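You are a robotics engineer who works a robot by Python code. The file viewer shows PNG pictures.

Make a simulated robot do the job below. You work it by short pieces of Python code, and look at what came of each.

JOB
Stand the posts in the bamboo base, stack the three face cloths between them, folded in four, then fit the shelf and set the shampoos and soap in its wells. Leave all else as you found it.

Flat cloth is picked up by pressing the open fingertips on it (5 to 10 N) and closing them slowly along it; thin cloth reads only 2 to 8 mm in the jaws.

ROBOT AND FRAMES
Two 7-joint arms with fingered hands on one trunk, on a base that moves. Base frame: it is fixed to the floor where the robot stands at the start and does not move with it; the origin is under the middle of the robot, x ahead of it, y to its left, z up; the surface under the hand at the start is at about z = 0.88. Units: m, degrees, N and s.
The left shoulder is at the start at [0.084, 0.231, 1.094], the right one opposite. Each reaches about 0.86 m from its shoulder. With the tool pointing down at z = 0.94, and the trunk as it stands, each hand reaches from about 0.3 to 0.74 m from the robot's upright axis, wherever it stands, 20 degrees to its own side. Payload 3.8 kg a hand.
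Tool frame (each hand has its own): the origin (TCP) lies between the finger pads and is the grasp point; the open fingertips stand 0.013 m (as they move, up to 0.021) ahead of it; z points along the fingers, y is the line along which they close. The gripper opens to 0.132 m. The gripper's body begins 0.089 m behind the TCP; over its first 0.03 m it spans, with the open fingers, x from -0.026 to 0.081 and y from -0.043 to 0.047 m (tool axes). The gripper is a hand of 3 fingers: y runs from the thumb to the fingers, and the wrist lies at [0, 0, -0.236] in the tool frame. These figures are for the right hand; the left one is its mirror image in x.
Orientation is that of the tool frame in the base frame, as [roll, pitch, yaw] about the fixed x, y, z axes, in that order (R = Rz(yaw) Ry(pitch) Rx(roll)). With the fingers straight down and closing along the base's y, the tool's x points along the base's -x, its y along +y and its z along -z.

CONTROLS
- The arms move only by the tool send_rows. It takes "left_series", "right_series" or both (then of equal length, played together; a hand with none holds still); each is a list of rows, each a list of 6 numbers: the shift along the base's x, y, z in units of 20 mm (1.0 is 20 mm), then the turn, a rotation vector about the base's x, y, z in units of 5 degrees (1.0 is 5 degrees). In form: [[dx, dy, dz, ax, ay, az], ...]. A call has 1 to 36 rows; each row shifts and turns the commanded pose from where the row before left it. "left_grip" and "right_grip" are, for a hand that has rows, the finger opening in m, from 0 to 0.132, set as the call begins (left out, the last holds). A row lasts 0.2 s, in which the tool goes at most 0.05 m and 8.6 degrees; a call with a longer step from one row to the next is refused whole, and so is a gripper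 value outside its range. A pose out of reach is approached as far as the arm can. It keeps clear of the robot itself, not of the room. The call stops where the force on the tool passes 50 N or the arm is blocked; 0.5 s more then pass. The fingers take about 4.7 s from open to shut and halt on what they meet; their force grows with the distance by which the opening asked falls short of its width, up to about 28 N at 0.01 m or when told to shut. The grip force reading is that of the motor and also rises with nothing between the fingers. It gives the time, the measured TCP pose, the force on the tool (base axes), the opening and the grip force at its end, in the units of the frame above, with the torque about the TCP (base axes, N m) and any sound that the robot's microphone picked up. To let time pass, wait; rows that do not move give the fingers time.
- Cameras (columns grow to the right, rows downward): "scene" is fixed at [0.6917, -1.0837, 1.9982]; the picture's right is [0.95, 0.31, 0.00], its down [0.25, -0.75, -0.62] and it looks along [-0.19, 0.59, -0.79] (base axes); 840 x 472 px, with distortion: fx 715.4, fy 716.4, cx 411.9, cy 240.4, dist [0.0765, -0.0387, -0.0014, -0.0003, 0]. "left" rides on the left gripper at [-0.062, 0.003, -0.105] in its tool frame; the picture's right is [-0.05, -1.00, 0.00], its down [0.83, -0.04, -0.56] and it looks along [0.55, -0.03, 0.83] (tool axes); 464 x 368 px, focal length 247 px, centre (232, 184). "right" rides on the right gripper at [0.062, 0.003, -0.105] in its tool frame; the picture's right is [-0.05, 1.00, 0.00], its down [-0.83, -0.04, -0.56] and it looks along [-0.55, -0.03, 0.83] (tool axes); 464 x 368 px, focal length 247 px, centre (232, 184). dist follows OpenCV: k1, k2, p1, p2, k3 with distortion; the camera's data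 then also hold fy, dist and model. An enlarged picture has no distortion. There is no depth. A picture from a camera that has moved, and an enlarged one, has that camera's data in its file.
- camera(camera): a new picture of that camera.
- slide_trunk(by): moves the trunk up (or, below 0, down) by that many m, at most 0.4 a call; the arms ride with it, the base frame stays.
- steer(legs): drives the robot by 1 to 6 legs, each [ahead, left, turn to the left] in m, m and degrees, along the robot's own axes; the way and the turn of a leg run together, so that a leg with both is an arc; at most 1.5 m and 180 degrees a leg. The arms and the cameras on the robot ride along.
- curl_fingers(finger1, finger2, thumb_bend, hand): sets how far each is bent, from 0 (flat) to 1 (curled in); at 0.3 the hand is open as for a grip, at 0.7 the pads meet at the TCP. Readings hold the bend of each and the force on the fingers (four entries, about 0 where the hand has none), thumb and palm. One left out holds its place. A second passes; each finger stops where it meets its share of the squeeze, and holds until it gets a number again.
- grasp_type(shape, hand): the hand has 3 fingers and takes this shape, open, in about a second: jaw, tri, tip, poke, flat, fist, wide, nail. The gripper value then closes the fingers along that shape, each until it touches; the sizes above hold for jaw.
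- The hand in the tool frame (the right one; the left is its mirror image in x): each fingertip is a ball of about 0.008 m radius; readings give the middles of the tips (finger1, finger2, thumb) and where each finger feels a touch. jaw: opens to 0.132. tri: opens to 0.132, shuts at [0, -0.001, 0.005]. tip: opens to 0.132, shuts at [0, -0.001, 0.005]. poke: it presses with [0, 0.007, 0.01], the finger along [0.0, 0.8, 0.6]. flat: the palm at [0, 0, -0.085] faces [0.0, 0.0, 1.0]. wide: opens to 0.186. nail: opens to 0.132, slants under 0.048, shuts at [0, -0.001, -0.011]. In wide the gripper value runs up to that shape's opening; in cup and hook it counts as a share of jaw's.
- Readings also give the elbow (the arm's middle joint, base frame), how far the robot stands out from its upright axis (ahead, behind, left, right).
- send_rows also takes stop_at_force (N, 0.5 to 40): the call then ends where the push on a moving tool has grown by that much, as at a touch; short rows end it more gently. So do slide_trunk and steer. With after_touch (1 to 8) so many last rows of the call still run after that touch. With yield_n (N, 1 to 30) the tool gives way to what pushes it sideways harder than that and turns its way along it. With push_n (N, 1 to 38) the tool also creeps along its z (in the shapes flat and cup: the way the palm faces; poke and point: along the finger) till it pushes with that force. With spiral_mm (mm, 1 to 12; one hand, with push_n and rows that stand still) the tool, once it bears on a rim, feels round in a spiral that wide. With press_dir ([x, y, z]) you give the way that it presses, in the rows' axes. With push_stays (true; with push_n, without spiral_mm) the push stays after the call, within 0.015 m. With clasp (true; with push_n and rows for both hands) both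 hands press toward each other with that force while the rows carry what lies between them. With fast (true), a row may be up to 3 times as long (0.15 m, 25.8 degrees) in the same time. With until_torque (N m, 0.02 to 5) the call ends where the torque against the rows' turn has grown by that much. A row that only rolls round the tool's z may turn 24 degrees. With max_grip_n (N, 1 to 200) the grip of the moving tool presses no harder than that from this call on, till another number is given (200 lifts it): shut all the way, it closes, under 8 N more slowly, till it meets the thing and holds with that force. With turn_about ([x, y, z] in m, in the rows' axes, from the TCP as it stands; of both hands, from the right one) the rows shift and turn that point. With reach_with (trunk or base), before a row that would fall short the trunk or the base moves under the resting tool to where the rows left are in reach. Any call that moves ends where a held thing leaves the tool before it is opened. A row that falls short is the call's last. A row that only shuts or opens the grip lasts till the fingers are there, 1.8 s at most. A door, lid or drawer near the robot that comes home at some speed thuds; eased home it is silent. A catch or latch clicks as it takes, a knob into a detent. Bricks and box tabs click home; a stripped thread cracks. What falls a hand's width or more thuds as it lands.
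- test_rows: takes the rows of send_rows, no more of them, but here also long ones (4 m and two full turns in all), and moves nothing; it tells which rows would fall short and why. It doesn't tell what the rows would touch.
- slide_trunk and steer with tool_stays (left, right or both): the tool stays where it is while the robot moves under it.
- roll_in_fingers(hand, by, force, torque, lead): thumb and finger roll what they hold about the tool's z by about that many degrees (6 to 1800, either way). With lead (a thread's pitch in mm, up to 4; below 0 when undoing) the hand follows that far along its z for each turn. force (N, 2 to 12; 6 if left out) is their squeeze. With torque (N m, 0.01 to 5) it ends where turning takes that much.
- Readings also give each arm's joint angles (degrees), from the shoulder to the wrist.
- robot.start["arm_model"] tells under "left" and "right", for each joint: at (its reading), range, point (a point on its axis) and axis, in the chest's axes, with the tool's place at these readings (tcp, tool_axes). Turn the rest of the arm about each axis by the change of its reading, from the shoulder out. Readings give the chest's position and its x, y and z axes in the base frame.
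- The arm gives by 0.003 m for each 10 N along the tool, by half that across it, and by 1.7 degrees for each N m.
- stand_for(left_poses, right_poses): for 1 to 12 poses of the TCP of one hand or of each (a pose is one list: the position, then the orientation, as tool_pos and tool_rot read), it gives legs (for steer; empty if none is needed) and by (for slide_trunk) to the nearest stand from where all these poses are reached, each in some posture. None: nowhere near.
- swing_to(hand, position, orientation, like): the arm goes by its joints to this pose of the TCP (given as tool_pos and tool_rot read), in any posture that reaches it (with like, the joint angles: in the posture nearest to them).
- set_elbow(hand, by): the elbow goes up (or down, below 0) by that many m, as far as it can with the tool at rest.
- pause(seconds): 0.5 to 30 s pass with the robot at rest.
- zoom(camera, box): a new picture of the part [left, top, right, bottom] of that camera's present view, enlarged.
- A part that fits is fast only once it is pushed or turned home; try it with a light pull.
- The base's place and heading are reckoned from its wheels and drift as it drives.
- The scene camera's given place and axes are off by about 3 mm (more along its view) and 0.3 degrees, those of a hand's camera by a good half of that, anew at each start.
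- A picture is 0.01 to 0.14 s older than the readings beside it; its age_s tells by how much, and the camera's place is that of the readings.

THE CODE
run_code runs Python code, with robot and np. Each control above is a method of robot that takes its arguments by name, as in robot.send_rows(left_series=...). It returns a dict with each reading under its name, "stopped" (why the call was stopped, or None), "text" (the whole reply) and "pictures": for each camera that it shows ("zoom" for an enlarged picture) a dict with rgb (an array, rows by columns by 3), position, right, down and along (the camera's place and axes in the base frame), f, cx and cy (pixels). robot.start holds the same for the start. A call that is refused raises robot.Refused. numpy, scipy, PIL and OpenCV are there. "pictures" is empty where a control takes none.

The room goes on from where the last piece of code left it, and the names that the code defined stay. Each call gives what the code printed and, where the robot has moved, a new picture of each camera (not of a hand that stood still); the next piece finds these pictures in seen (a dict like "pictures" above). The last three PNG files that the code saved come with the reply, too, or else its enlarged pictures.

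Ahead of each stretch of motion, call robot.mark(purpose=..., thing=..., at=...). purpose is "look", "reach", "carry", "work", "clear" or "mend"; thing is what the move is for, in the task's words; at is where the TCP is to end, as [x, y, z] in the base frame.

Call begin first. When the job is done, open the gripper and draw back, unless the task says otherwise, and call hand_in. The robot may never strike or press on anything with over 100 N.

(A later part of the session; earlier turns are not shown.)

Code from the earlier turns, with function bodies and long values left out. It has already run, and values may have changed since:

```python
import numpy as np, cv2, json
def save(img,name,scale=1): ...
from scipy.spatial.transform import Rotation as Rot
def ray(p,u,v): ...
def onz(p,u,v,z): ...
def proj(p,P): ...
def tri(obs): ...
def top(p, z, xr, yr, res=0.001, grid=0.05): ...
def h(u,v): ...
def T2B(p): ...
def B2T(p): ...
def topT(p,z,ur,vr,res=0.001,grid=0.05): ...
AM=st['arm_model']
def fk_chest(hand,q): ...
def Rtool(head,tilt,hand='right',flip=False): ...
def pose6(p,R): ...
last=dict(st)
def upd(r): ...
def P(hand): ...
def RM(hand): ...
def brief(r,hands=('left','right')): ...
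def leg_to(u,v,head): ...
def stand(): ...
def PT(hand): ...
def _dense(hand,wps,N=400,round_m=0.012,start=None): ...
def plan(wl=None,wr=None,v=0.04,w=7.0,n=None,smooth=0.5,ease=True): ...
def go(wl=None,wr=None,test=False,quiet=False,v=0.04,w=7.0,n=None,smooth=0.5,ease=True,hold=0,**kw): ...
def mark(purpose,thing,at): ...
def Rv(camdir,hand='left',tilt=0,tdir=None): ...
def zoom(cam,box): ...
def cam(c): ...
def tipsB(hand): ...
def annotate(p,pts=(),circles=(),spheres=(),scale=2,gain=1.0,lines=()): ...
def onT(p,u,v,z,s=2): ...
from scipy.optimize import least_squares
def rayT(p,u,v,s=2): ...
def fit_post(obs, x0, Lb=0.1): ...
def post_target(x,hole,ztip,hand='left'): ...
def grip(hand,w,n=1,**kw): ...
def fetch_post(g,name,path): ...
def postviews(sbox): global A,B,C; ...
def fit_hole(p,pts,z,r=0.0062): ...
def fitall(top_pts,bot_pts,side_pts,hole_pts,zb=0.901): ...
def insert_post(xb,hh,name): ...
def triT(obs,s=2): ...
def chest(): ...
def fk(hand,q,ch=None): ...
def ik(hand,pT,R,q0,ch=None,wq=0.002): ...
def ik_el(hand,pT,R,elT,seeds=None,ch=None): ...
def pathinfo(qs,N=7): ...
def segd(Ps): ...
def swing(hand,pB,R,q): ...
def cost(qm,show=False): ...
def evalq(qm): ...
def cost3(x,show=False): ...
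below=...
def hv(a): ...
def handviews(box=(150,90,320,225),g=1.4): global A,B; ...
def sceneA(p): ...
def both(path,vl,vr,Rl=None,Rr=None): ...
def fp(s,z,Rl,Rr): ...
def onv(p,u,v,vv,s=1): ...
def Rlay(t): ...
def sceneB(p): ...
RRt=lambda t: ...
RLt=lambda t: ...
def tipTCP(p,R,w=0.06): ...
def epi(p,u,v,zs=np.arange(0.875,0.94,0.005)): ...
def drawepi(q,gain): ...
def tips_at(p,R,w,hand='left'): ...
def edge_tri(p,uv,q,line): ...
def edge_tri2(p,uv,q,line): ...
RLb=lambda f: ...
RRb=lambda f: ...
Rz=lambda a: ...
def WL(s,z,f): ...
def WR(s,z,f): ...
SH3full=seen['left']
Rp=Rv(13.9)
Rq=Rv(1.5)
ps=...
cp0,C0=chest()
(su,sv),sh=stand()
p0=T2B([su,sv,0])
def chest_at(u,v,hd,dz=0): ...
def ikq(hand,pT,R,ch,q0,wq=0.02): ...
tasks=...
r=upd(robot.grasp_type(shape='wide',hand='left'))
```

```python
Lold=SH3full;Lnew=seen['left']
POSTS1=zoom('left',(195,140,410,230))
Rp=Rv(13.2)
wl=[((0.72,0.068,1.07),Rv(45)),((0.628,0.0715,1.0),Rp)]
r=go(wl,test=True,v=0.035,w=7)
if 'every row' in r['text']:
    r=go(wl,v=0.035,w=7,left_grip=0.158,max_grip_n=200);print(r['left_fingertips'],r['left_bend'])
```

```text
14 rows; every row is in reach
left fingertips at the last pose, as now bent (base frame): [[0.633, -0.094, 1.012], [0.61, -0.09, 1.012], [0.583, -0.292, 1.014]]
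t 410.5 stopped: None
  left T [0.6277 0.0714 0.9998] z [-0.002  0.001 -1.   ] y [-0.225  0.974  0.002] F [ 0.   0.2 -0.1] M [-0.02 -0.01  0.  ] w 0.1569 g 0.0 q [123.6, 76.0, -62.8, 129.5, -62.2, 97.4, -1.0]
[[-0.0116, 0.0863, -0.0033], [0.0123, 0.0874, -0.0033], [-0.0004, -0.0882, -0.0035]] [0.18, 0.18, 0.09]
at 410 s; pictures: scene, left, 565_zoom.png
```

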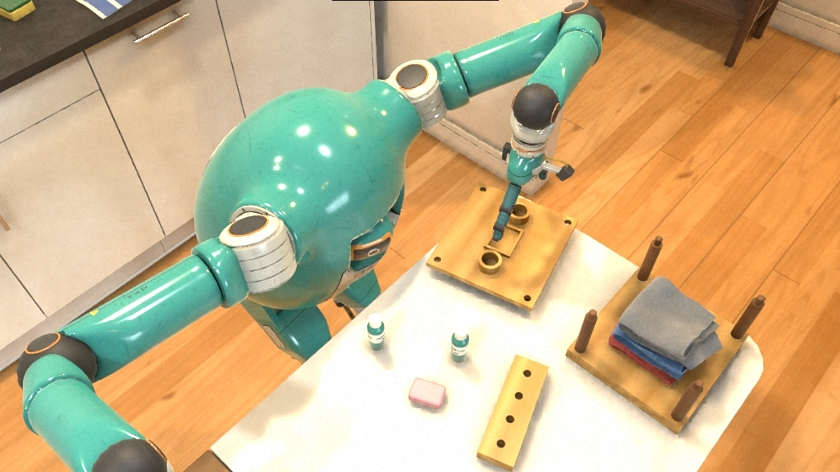

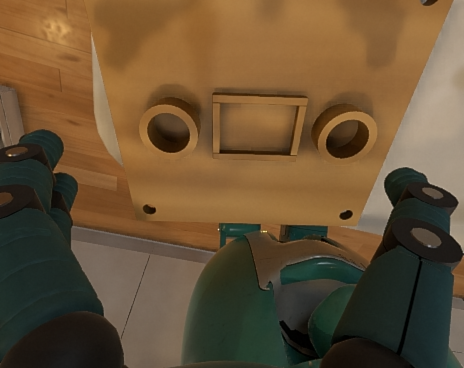

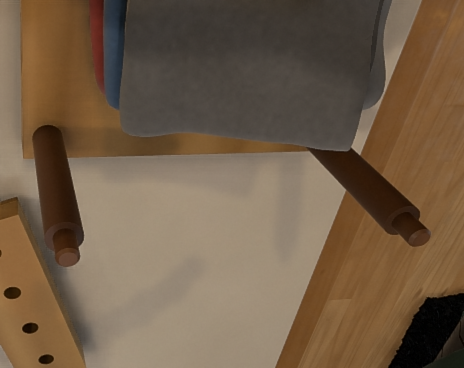

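```python
Lc=seen['left']
K1=zoom('left',(120,85,240,230));K2=zoom('left',(275,85,395,230));K3=zoom('left',(400,0,460,40))
save(annotate(K1,gain=1.7),'a.png');save(annotate(K2,gain=1.7),'b.png');save(annotate(K3,gain=1.7,scale=1),'c.png')
```

```text
at 410 s; pictures: a.png, b.png, c.png
```

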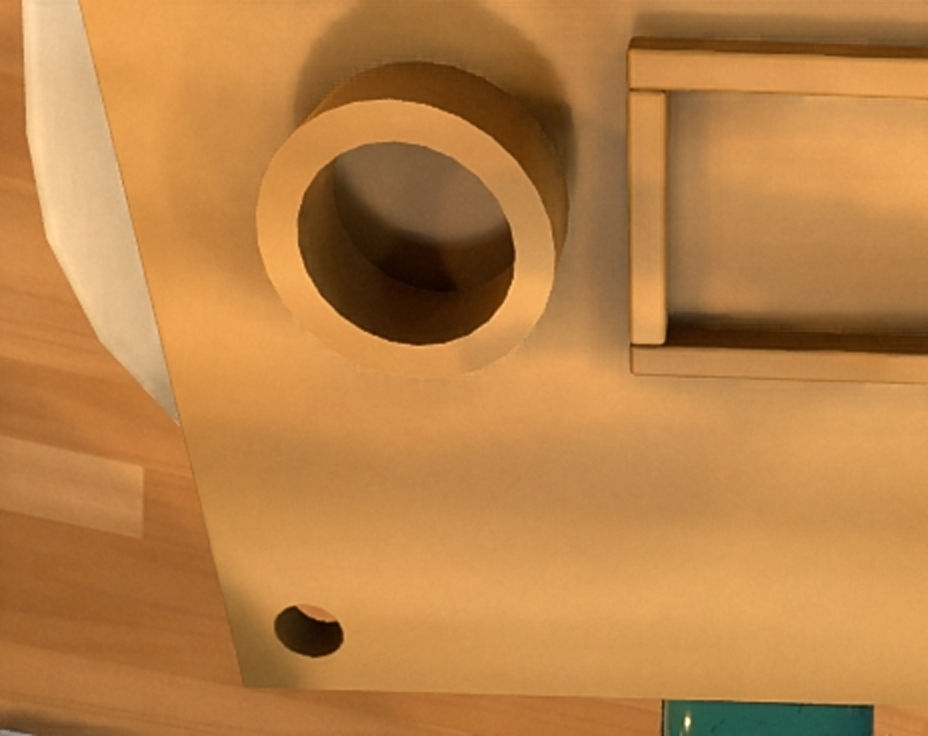

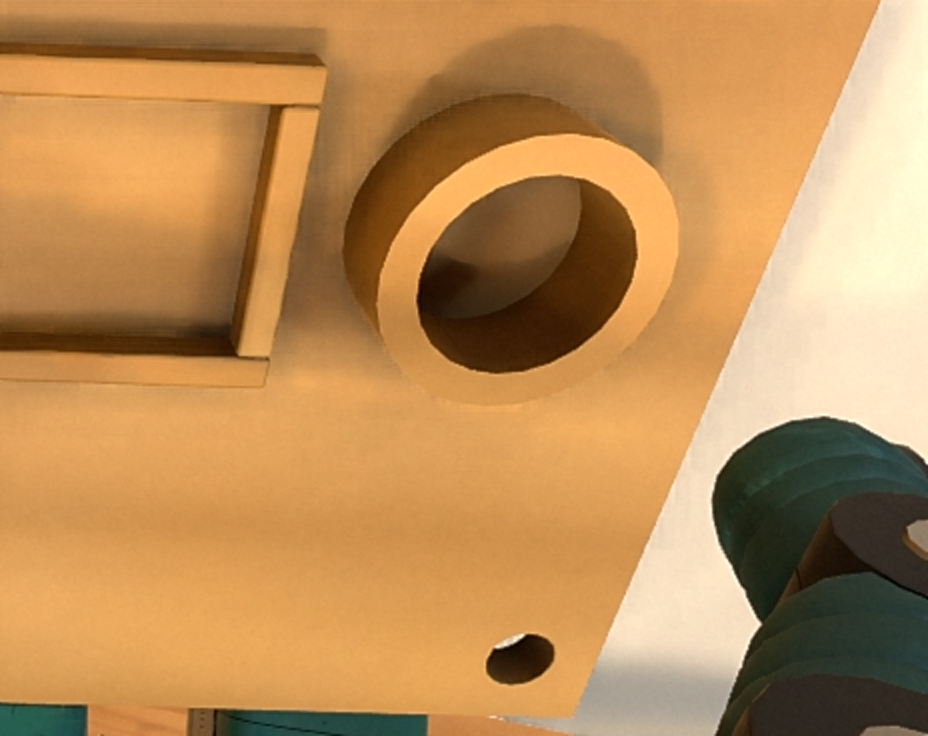

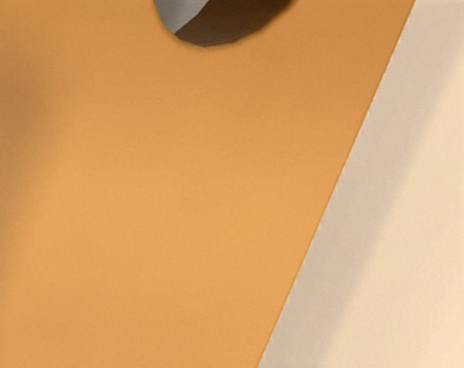

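```python
def circ(p,pts,z,s=2):
    Q=np.array([onT(p,*q,z,s) for q in pts])[:,:2]
    so=least_squares(lambda c:(np.linalg.norm(Q-c[:2],axis=1)-c[2])*1000,[*Q.mean(0),0.015]);return so.x.round(4),so.fun.round(2)
ringLi=[(298,222),(320,165),(395,141),(470,166),(514,245),(490,316),(420,345),(335,312)]
ringRi=[(418,295),(450,222),(555,176),(615,195),(637,248),(590,335),(500,373),(440,350)]
ringLo=[(257,215),(300,125),(390,99),(490,135),(555,255),(285,305)]
ringRo=[(378,300),(425,195),(560,134),(650,167),(678,240),(620,350)]
hNL=[(275,629),(300,605),(343,630),(315,657),(285,648),(330,611)];hNR=[(486,665),(520,635),(554,652),(515,684),(545,672),(497,645)]
for z in (0.900,0.905,0.91,0.915):
    a=circ(K1,hNL,z)[0];b=circ(K2,hNR,z)[0];print(z,a,b,np.linalg.norm((a-b)[:2]),np.degrees(np.arctan2(*(a-b)[1::-1])),'corners',np.linalg.norm(onT(K1,244,686,z)-onT(K2,573,718,z)))
for z in (0.92,0.925,0.93,0.935):
    a=circ(K1,ringLi,z)[0];b=circ(K2,ringRi,z)[0];print(z,a,b,np.linalg.norm((a-b)[:2]),np.degrees(np.arctan2(*(a-b)[1::-1])),(a+b)/2,circ(K1,ringLo,z)[0],circ(K2,ringRo,z)[0])
for z in (0.91,0.915,0.92):
    W=np.array([onT(K1,667,92,z),onT(K2,283,108,z),onT(K2,240,356,z),onT(K1,667,344,z)]);print(z,W.mean(0),[np.linalg.norm(W[i]-W[i-1]).round(4) for i in range(4)])
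```

```text
0.9 [0.4994 0.1257 0.0073] [ 0.551  -0.08    0.0071] 0.21207321848833247 104.0821115341333 corners 0.24531339972434021
0.905 [0.504  0.1248 0.0071] [ 0.5543 -0.0759  0.0069] 0.2069071772558893 104.06982439217482 corners 0.23932722598777756
0.91 [0.5085 0.1238 0.0069] [ 0.5576 -0.0719  0.0067] 0.20176545789604325 104.08445483490985 corners 0.23334105225121482
0.915 [0.5131 0.1229 0.0068] [ 0.5609 -0.0678  0.0065] 0.19659941505508094 104.07158504962308 corners 0.2273548785146521
0.92 [0.6004 0.115  0.0169] [ 0.6349 -0.0234  0.0167] 0.14263523407629686 103.9972733807455 [0.6177 0.0458 0.0168] [0.6003 0.1148 0.0231] [ 0.635  -0.0232  0.0228]
0.925 [0.6027 0.1142 0.0165] [ 0.6363 -0.0204  0.0162] 0.13873038600104878 104.01620997940263 [0.6195 0.0469 0.0163] [0.6026 0.1141 0.0225] [ 0.6364 -0.0202  0.0222]
0.93 [0.6051 0.1134 0.016 ] [ 0.6377 -0.0174  0.0158] 0.13480133530495908 103.9950086571161 [0.6214 0.048  0.0159] [0.605  0.1133 0.0218] [ 0.6378 -0.0172  0.0216]
0.935 [0.6074 0.1127 0.0155] [ 0.6392 -0.0144  0.0153] 0.13101774688949583 104.046849869048 [0.6233 0.0491 0.0154] [0.6073 0.1126 0.0212] [ 0.6392 -0.0143  0.0209]
0.91 [0.6186 0.046  0.91  ] [np.float64(0.0428), np.float64(0.0621), np.float64(0.0427), np.float64(0.0622)]
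0.915 [0.6204 0.0471 0.915 ] [np.float64(0.0417), np.float64(0.0605), np.float64(0.0416), np.float64(0.0606)]
0.92 [0.6222 0.0481 0.92  ] [np.float64(0.0406), np.float64(0.0589), np.float64(0.0405), np.float64(0.059)]
at 410 s; pictures: none, as the robot has not moved
```

```python
Rp=Rv(14.05);gS=np.array([0.6161,0.0650])
wl=[((*gS,0.965),Rp),((*gS,0.942),Rp)]
r=go(wl+[((*gS,0.9195),Rp)],test=True,v=0.02)
r=go(wl,v=0.02,left_grip=0.153);print(r['left_fingertips'])
Lc=cam('left');save(annotate(Lc,gain=1.8,spheres=below('left',0.9185)),'a.png')
Z=zoom('scene',(450,170,560,290));save(annotate(Z,gain=1.2,scale=1.6),'z.png')
```

```text
7 rows; every row is in reach
left fingertips at the last pose, as now bent (base frame): [[0.616, -0.11, 0.923], [0.592, -0.106, 0.923], [0.574, -0.28, 0.924]]
t 412.2 stopped: None
  left T [0.616  0.0646 0.9419] z [-0.  0. -1.] y [-0.24   0.971  0.   ] F [ 0.1  0.3 -0.1] M [-0.03  0.02  0.  ] w 0.1522 g 0.1 q [117.2, 75.3, -65.4, 136.6, -69.9, 91.4, 4.1]
[[-0.0125, 0.0839, -0.0017], [0.0125, 0.0835, -0.0011], [-0.0001, -0.0857, -0.0017]]
at 412 s; pictures: scene, left, a.png, z.png
```

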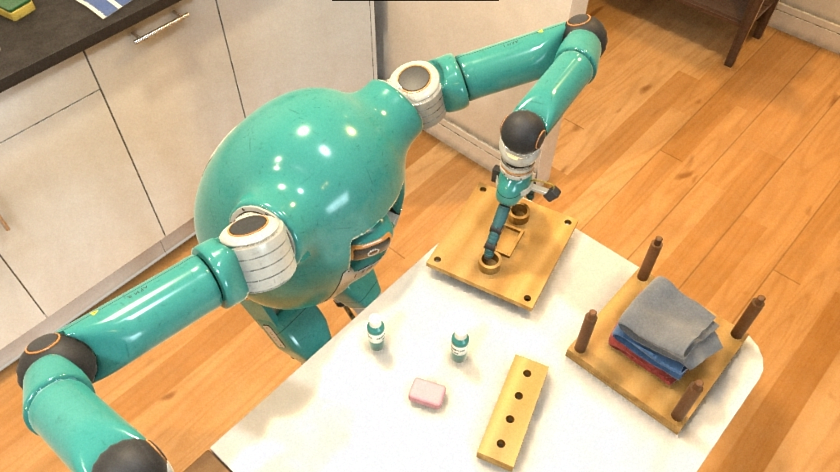

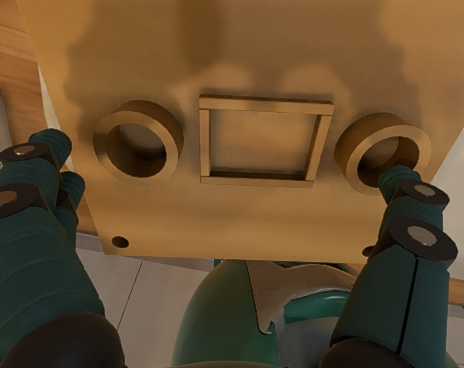

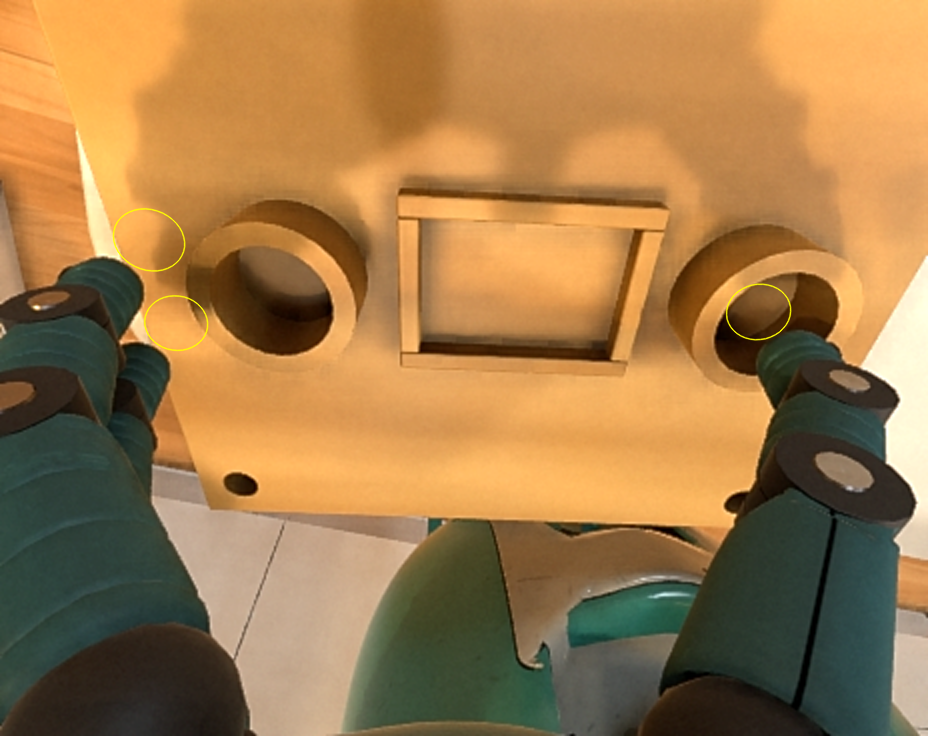

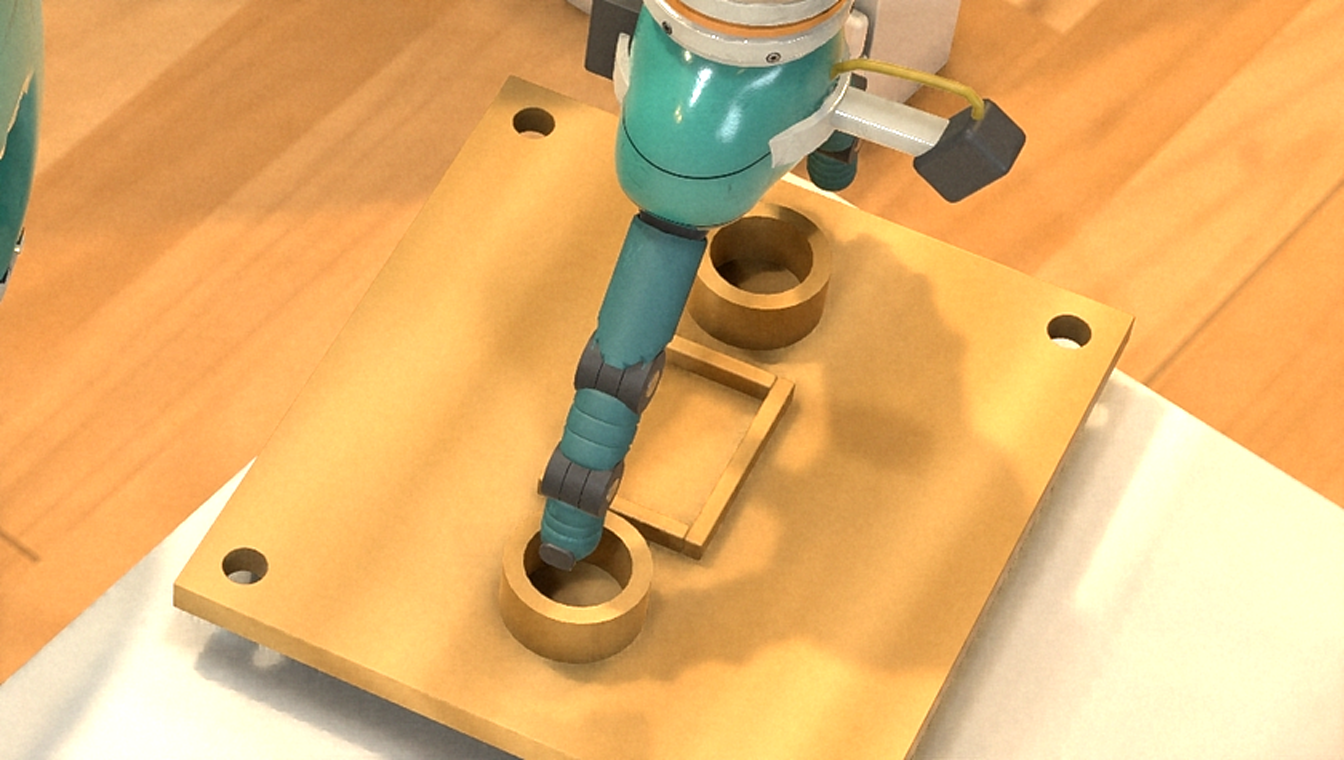

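```python
K1=zoom('left',(20,90,200,233));K2=zoom('left',(320,100,460,211))
save(np.hstack([annotate(K1,gain=1.9,spheres=[(x,0.008) for x in tipsB('left')],circles=[(T2B((0.6039,0.1138,0.9275)),0.0161),(T2B((0.6039,0.1138,0.9275)),0.0222)]),annotate(K2,gain=1.9,spheres=[(x,0.008) for x in tipsB('left')],circles=[(T2B((0.637,-0.0189,0.9275)),0.0161),(T2B((0.637,-0.0189,0.9275)),0.0222)])]),'a.png')
print([B2T(x) for x in tipsB('left')])
```

```text
[array([0.6079, 0.149 , 0.9436]), array([0.5838, 0.1426, 0.943 ]), array([ 0.6366, -0.0186,  0.9436])]
at 412 s; pictures: a.png
```

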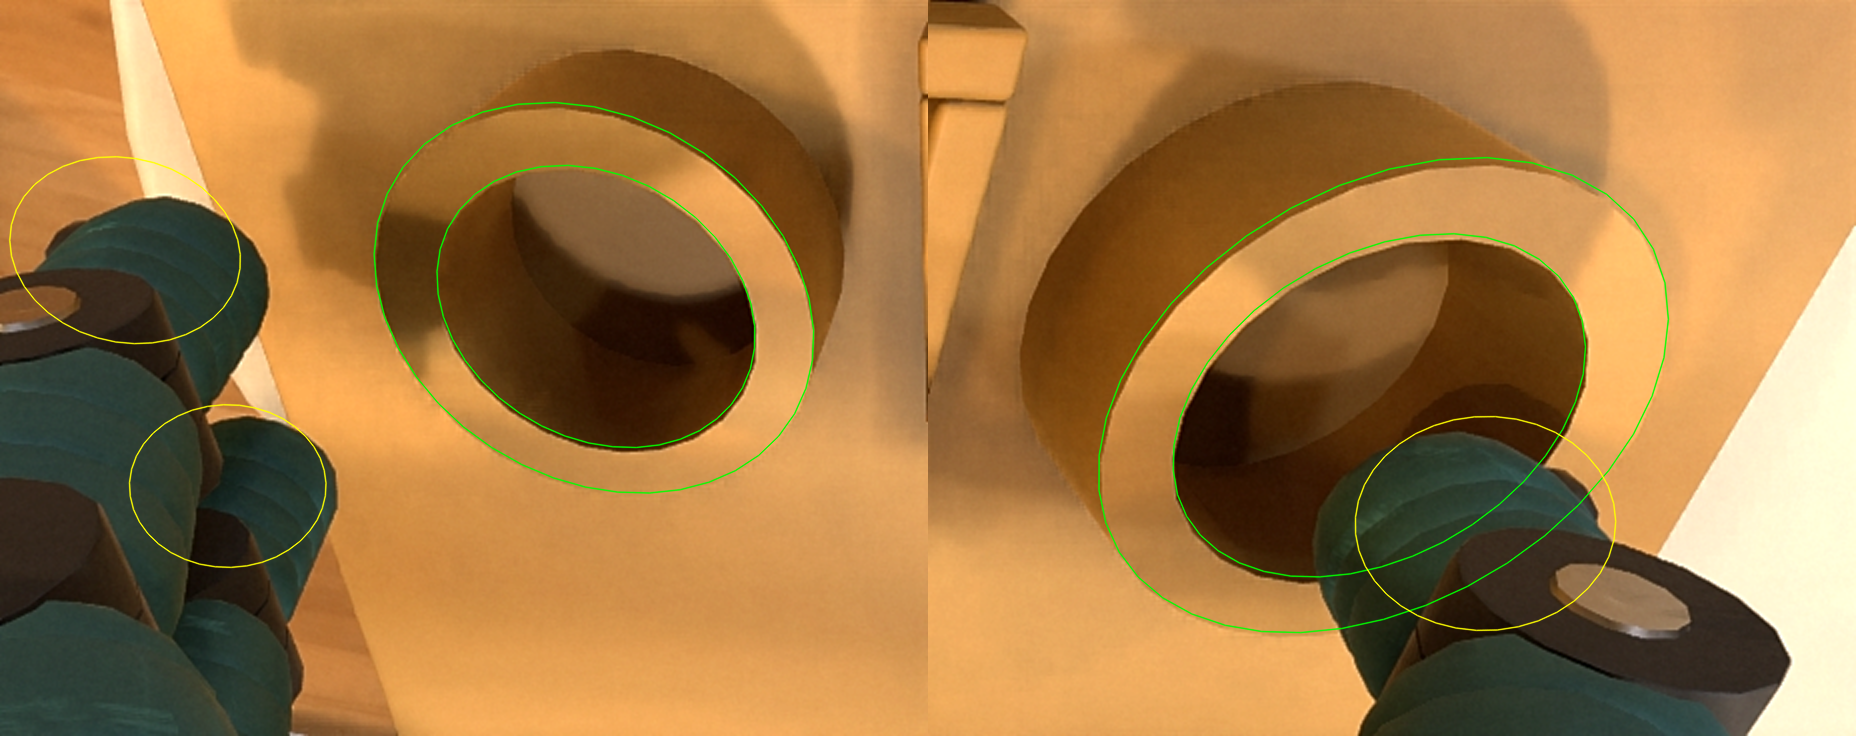

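```python
gS2=gS+0.0022*np.array([np.cos(np.radians(14)),np.sin(np.radians(14))])
r=go([((*gS2,0.9195),Rp)],v=0.008,stop_at_force=4)
if r['stopped'] is None:
    r=upd(robot.send_rows(left_series=[[0]*6]*5,left_grip=0.12));brief(r,['left']);print(r['left_fingertips'],r['left_finger forces'],r.get('left_touch'))
Z=zoom('scene',(420,175,590,315));save(annotate(Z,gain=1.2,scale=1.6),'z.png')
```

```text
t 413.8 stopped: None
  left T [0.6188 0.0661 0.9198] z [ 0. -0. -1.] y [-0.249  0.969 -0.   ] F [ 0.   0.2 -0.2] M [-0.03 -0.    0.  ] w 0.1522 g 0.2 q [114.2, 74.8, -66.8, 137.3, -73.9, 89.8, 4.6]
t 415.5 stopped: None
  left T [0.6192 0.0656 0.9222] z [ 0.003 -0.003 -1.   ] y [-0.247  0.969 -0.003] F [-0.1 -0.2  5.3] M [-0.09 -0.04 -0.04] w 0.1293 g 26.1 q [114.4, 74.9, -66.6, 137.2, -73.6, 89.8, 4.5]
[[-0.0121, 0.075, 0.0043], [0.0117, 0.0741, 0.0039], [-0.0008, -0.0761, 0.0035]] [16.8, 16.1, 0.0, 0.0, 32.8, 0.1] [[-0.0103, 0.0696, -0.0078], [0.0101, 0.0692, -0.007], [0.0002, -0.0683, -0.0075]]
at 416 s; pictures: scene, left, z.png
```

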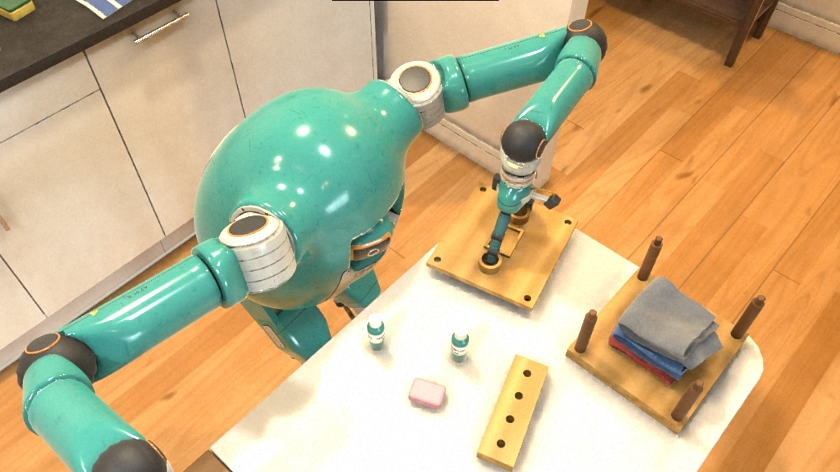

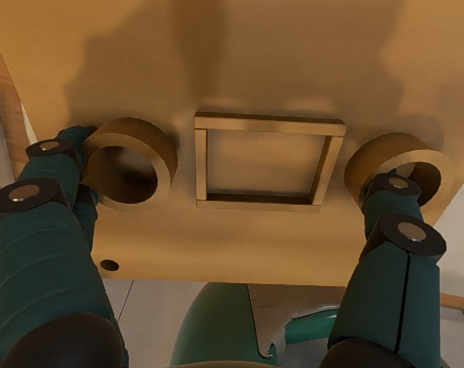

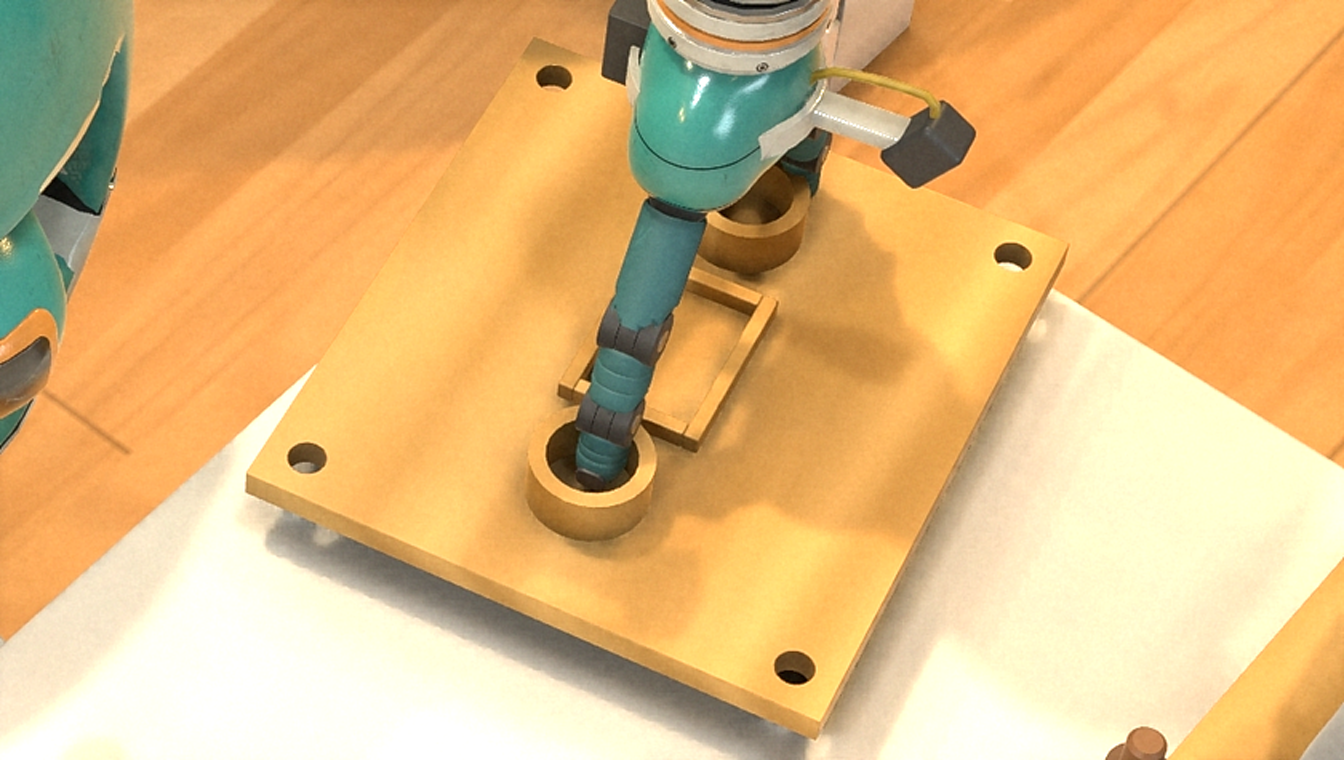

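```python
G0=cam('left')
mark('carry','shelf',(0.95,0.08,1.02))
r=go([((0.6192,0.0656,0.945),Rp)],v=0.007,hold=2);print(r['left_fingertips'],r['left_finger forces'],r.get('left_touch'),r.get('left_mean force'))
G1s=cam('left');save(np.hstack([annotate(G0,gain=1.6),annotate(G1s,gain=1.6)]),'a.png')
Z=zoom('scene',(420,175,590,315));save(annotate(Z,gain=1.2,scale=1.6),'z.png')
```

```text
t 417.2 stopped: None
  left T [0.6191 0.0663 0.9428] z [-0.     0.002 -1.   ] y [-0.249  0.969  0.002] F [-0.1  0.3 -4.5] M [ 0.04 -0.    0.  ] w 0.1293 g 26.3 q [117.9, 75.4, -66.1, 135.9, -69.8, 91.4, 3.9]
[[-0.0121, 0.075, 0.0043], [0.0117, 0.0741, 0.0039], [-0.0008, -0.0761, 0.0035]] [17.1, 16.5, 0.0, 0.0, 32.4, 0.0] [[-0.0094, 0.069, -0.008], [0.01, 0.0688, -0.0078], [0.0008, -0.0694, -0.0076]] [-0.08, 0.3, -4.36]
at 417 s; pictures: scene, left, a.png, z.png
```

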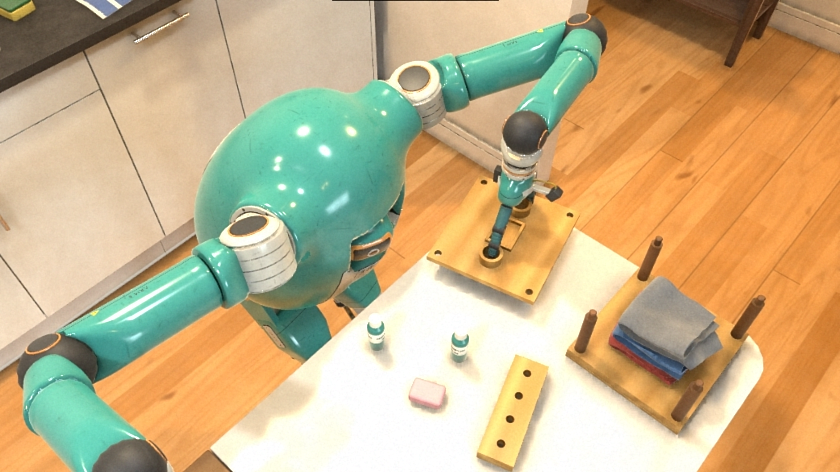

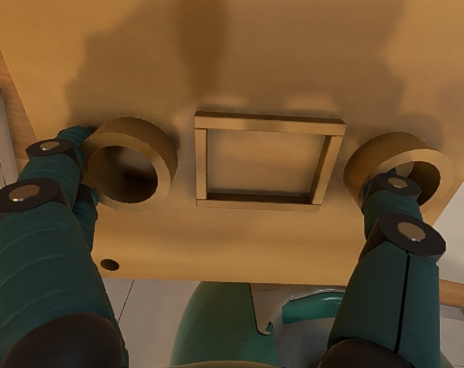

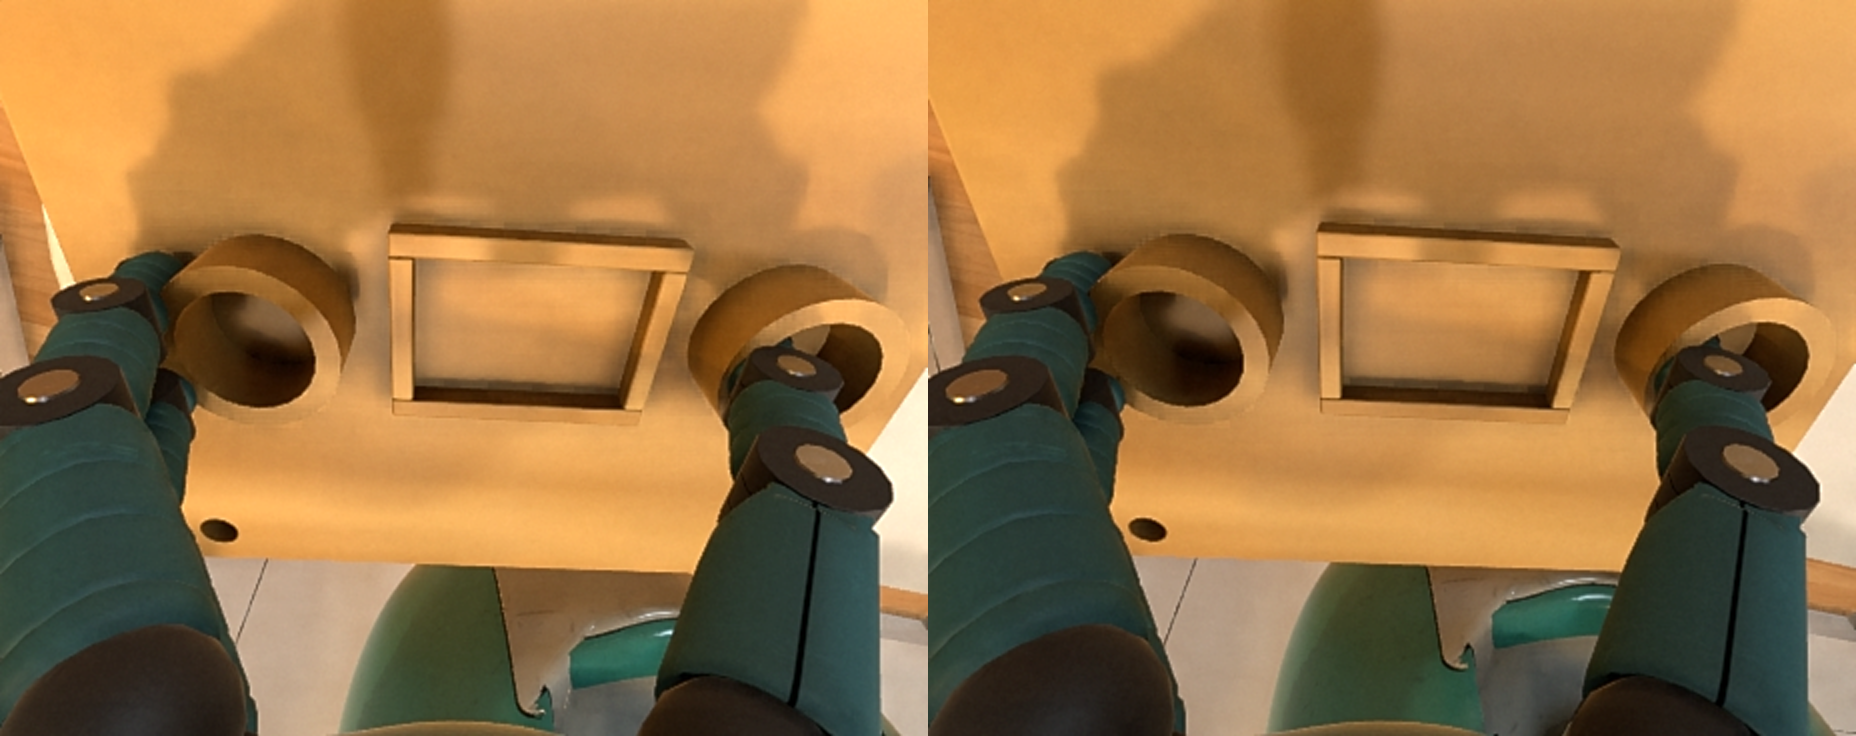

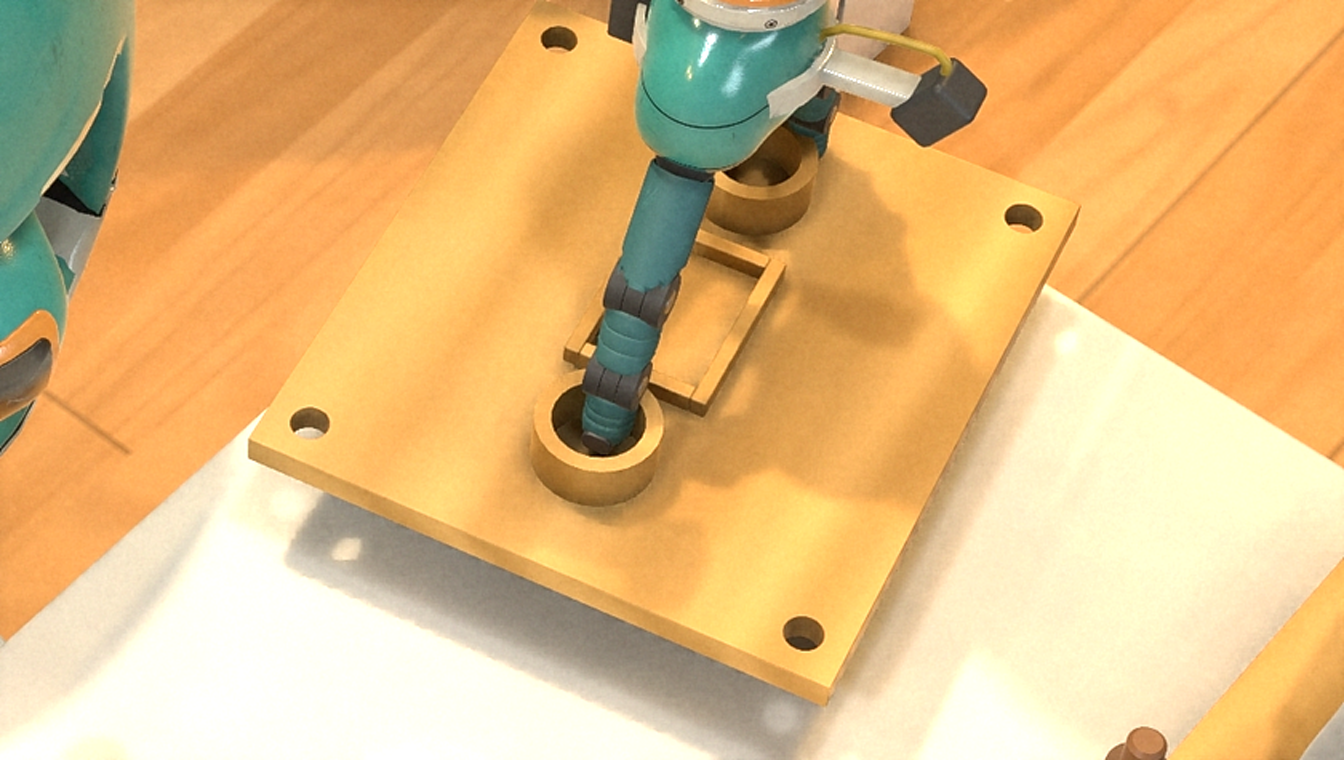

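```python
Rq=Rv(0.8)
wl=[((0.64,0.068,0.99),Rv(12.5)),((0.675,0.072,1.062),Rv(9)),((0.73,0.076,1.08),Rv(5)),((0.88,0.08,1.08),Rq)]
r=go(wl,test=True,v=0.022,w=4)
if 'every row' in r['text']:
    r=go(wl,v=0.022,w=4);print(r['left_finger forces'],r['left_fingertips'])
```

```text
18 rows; every row is in reach
left fingertips at the last pose, as now bent (base frame): [[0.876, -0.224, 1.076], [0.854, -0.215, 1.076], [0.804, -0.357, 1.077]]
t 421.3 stopped: None
  left T [0.8795 0.0803 1.0796] z [-0.002 -0.002 -1.   ] y [-0.016  1.    -0.002] F [ 0.   0.4 -4.2] M [ 0.02 -0.    0.  ] w 0.1296 g 26.4 q [136.2, 46.1, -78.8, 54.7, -73.7, 107.7, -57.1]
[17.6, 16.7, 0.1, 0.1, 33.4, 0.0] [[-0.0121, 0.075, 0.0043], [0.0117, 0.0741, 0.0039], [-0.0008, -0.0761, 0.0035]]
at 421 s; pictures: scene, left
```

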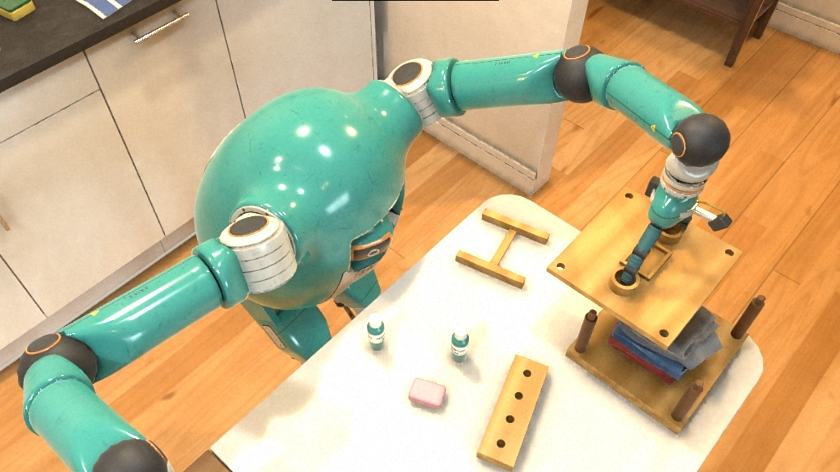

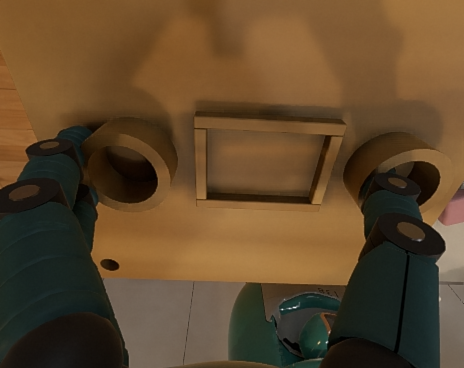

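```python
r=upd(robot.steer(legs=[[0,0,-29]],tool_stays='both'));brief(r,['left','right']);print(stand())
Z=zoom('scene',(535,175,785,425));save(annotate(Z,gain=1.15,scale=2),'z.png')
```

```text
t 425.8 stopped: None
  left T [0.8777 0.0853 1.0789] z [-0.004  0.003 -1.   ] y [-0.014  1.     0.003] F [-0.   0.3 -4.5] M [ 0.04 -0.02  0.01] w 0.1296 g 26.4 q [131.1, 95.5, -76.7, 90.6, -70.7, 112.1, -42.0]
  right T [ 0.6939 -0.6941  1.0352] z [ 0.031 -0.    -1.   ] y [-1.     0.003 -0.031] F [-0.3  0.3 -0.6] M [-0.06 -0.05  0.  ] w 0.0554 g 0.1 q [133.8, 84.5, -91.0, 77.7, -71.6, 99.6, 3.1]
(array([ 0.2983, -0.1393]), np.float64(-19.3))
at 426 s; pictures: scene, right, left, z.png
```

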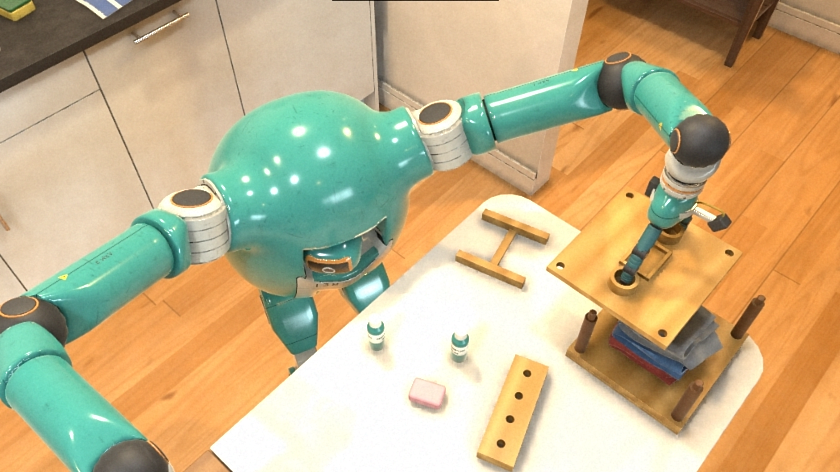

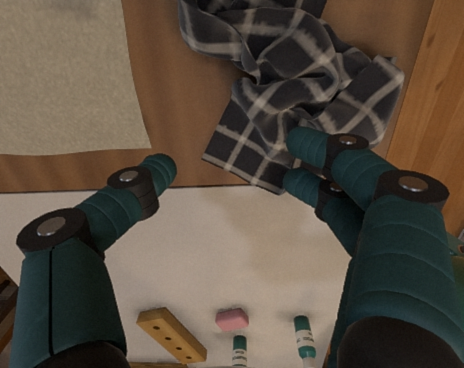

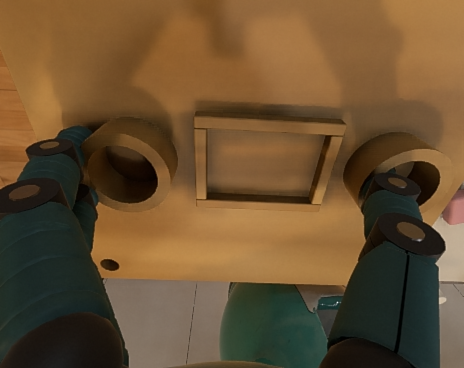

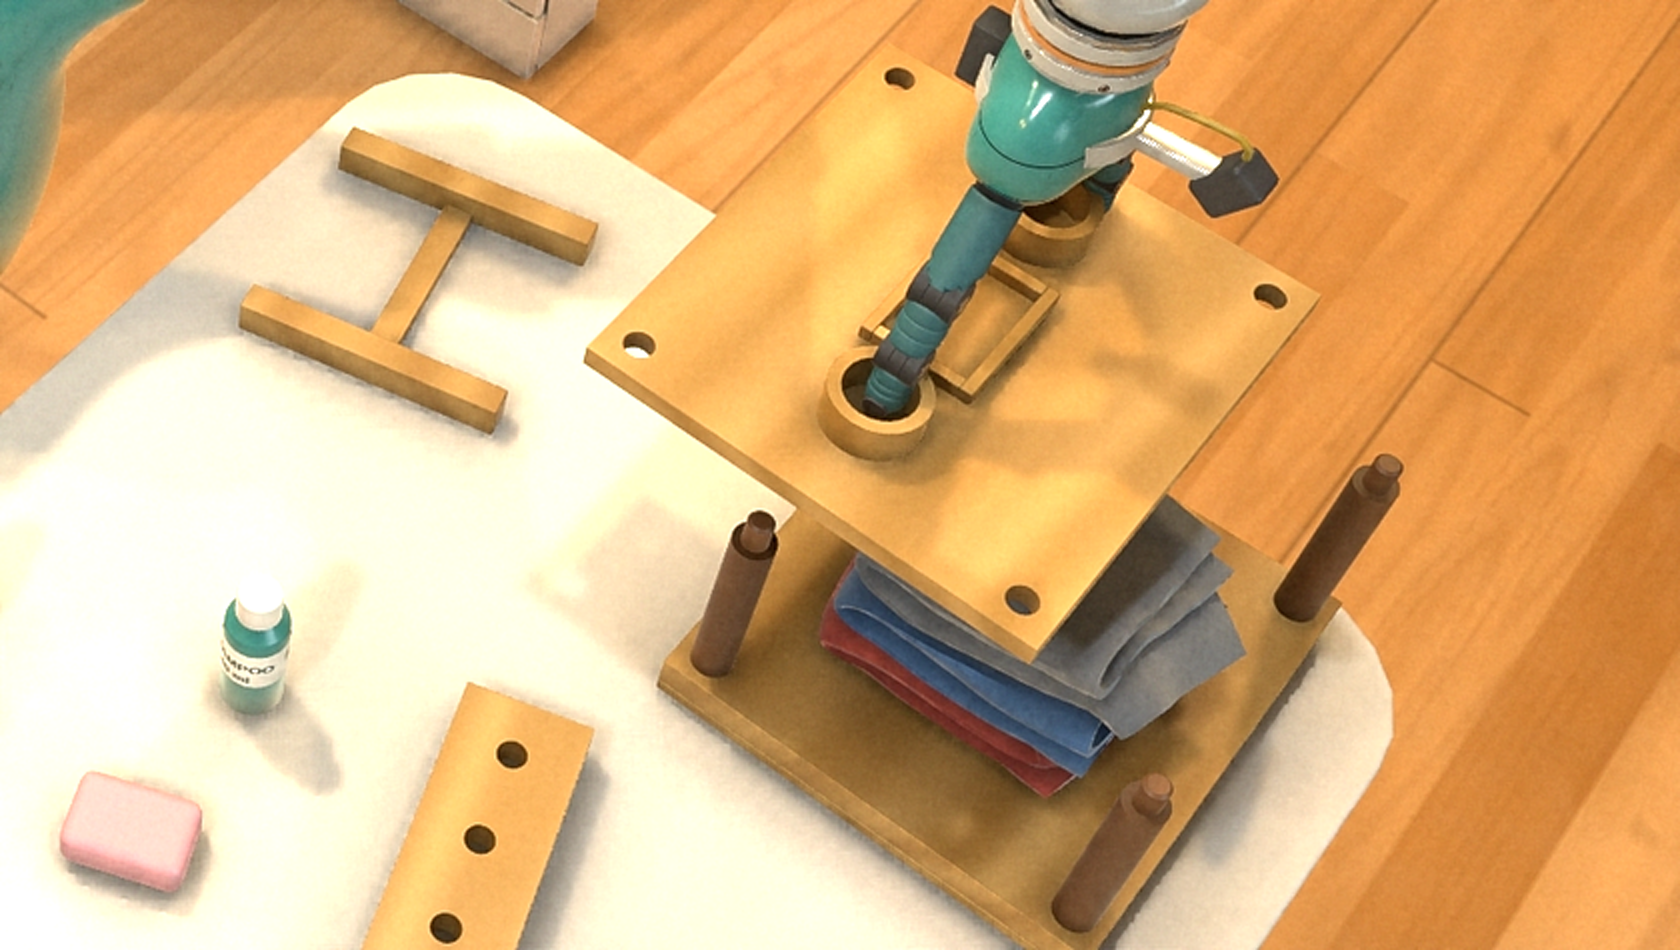

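```python
def patches(centers,half=(20,11.25),gain=1.15):
    out=[]
    for c in centers:
        out.append(zoom('scene',(c[0]-half[0],c[1]-half[1],c[0]+half[0],c[1]+half[1])))
    return out
def montage(ps,gain=1.15,scale=1,ann=None):
    ims=[annotate(p,gain=gain,scale=scale,**(ann[i] if ann else {})) for i,p in enumerate(ps)]
    if len(ims)%2: ims.append(np.zeros_like(ims[0]))
    return np.vstack([np.hstack(ims[i:i+2]) for i in range(0,len(ims),2)])
TP=patches([(593,316),(698,386),(761,301)])
HP=patches([(561,266),(663,333),(731,253),(629,196)])
save(montage(TP),'a.png');save(montage(HP),'b.png');print(TP[0]['rgb'].shape,TP[0]['f'])
```

```text
(475, 840, 3) 11428.8
at 426 s; pictures: a.png, b.png
```

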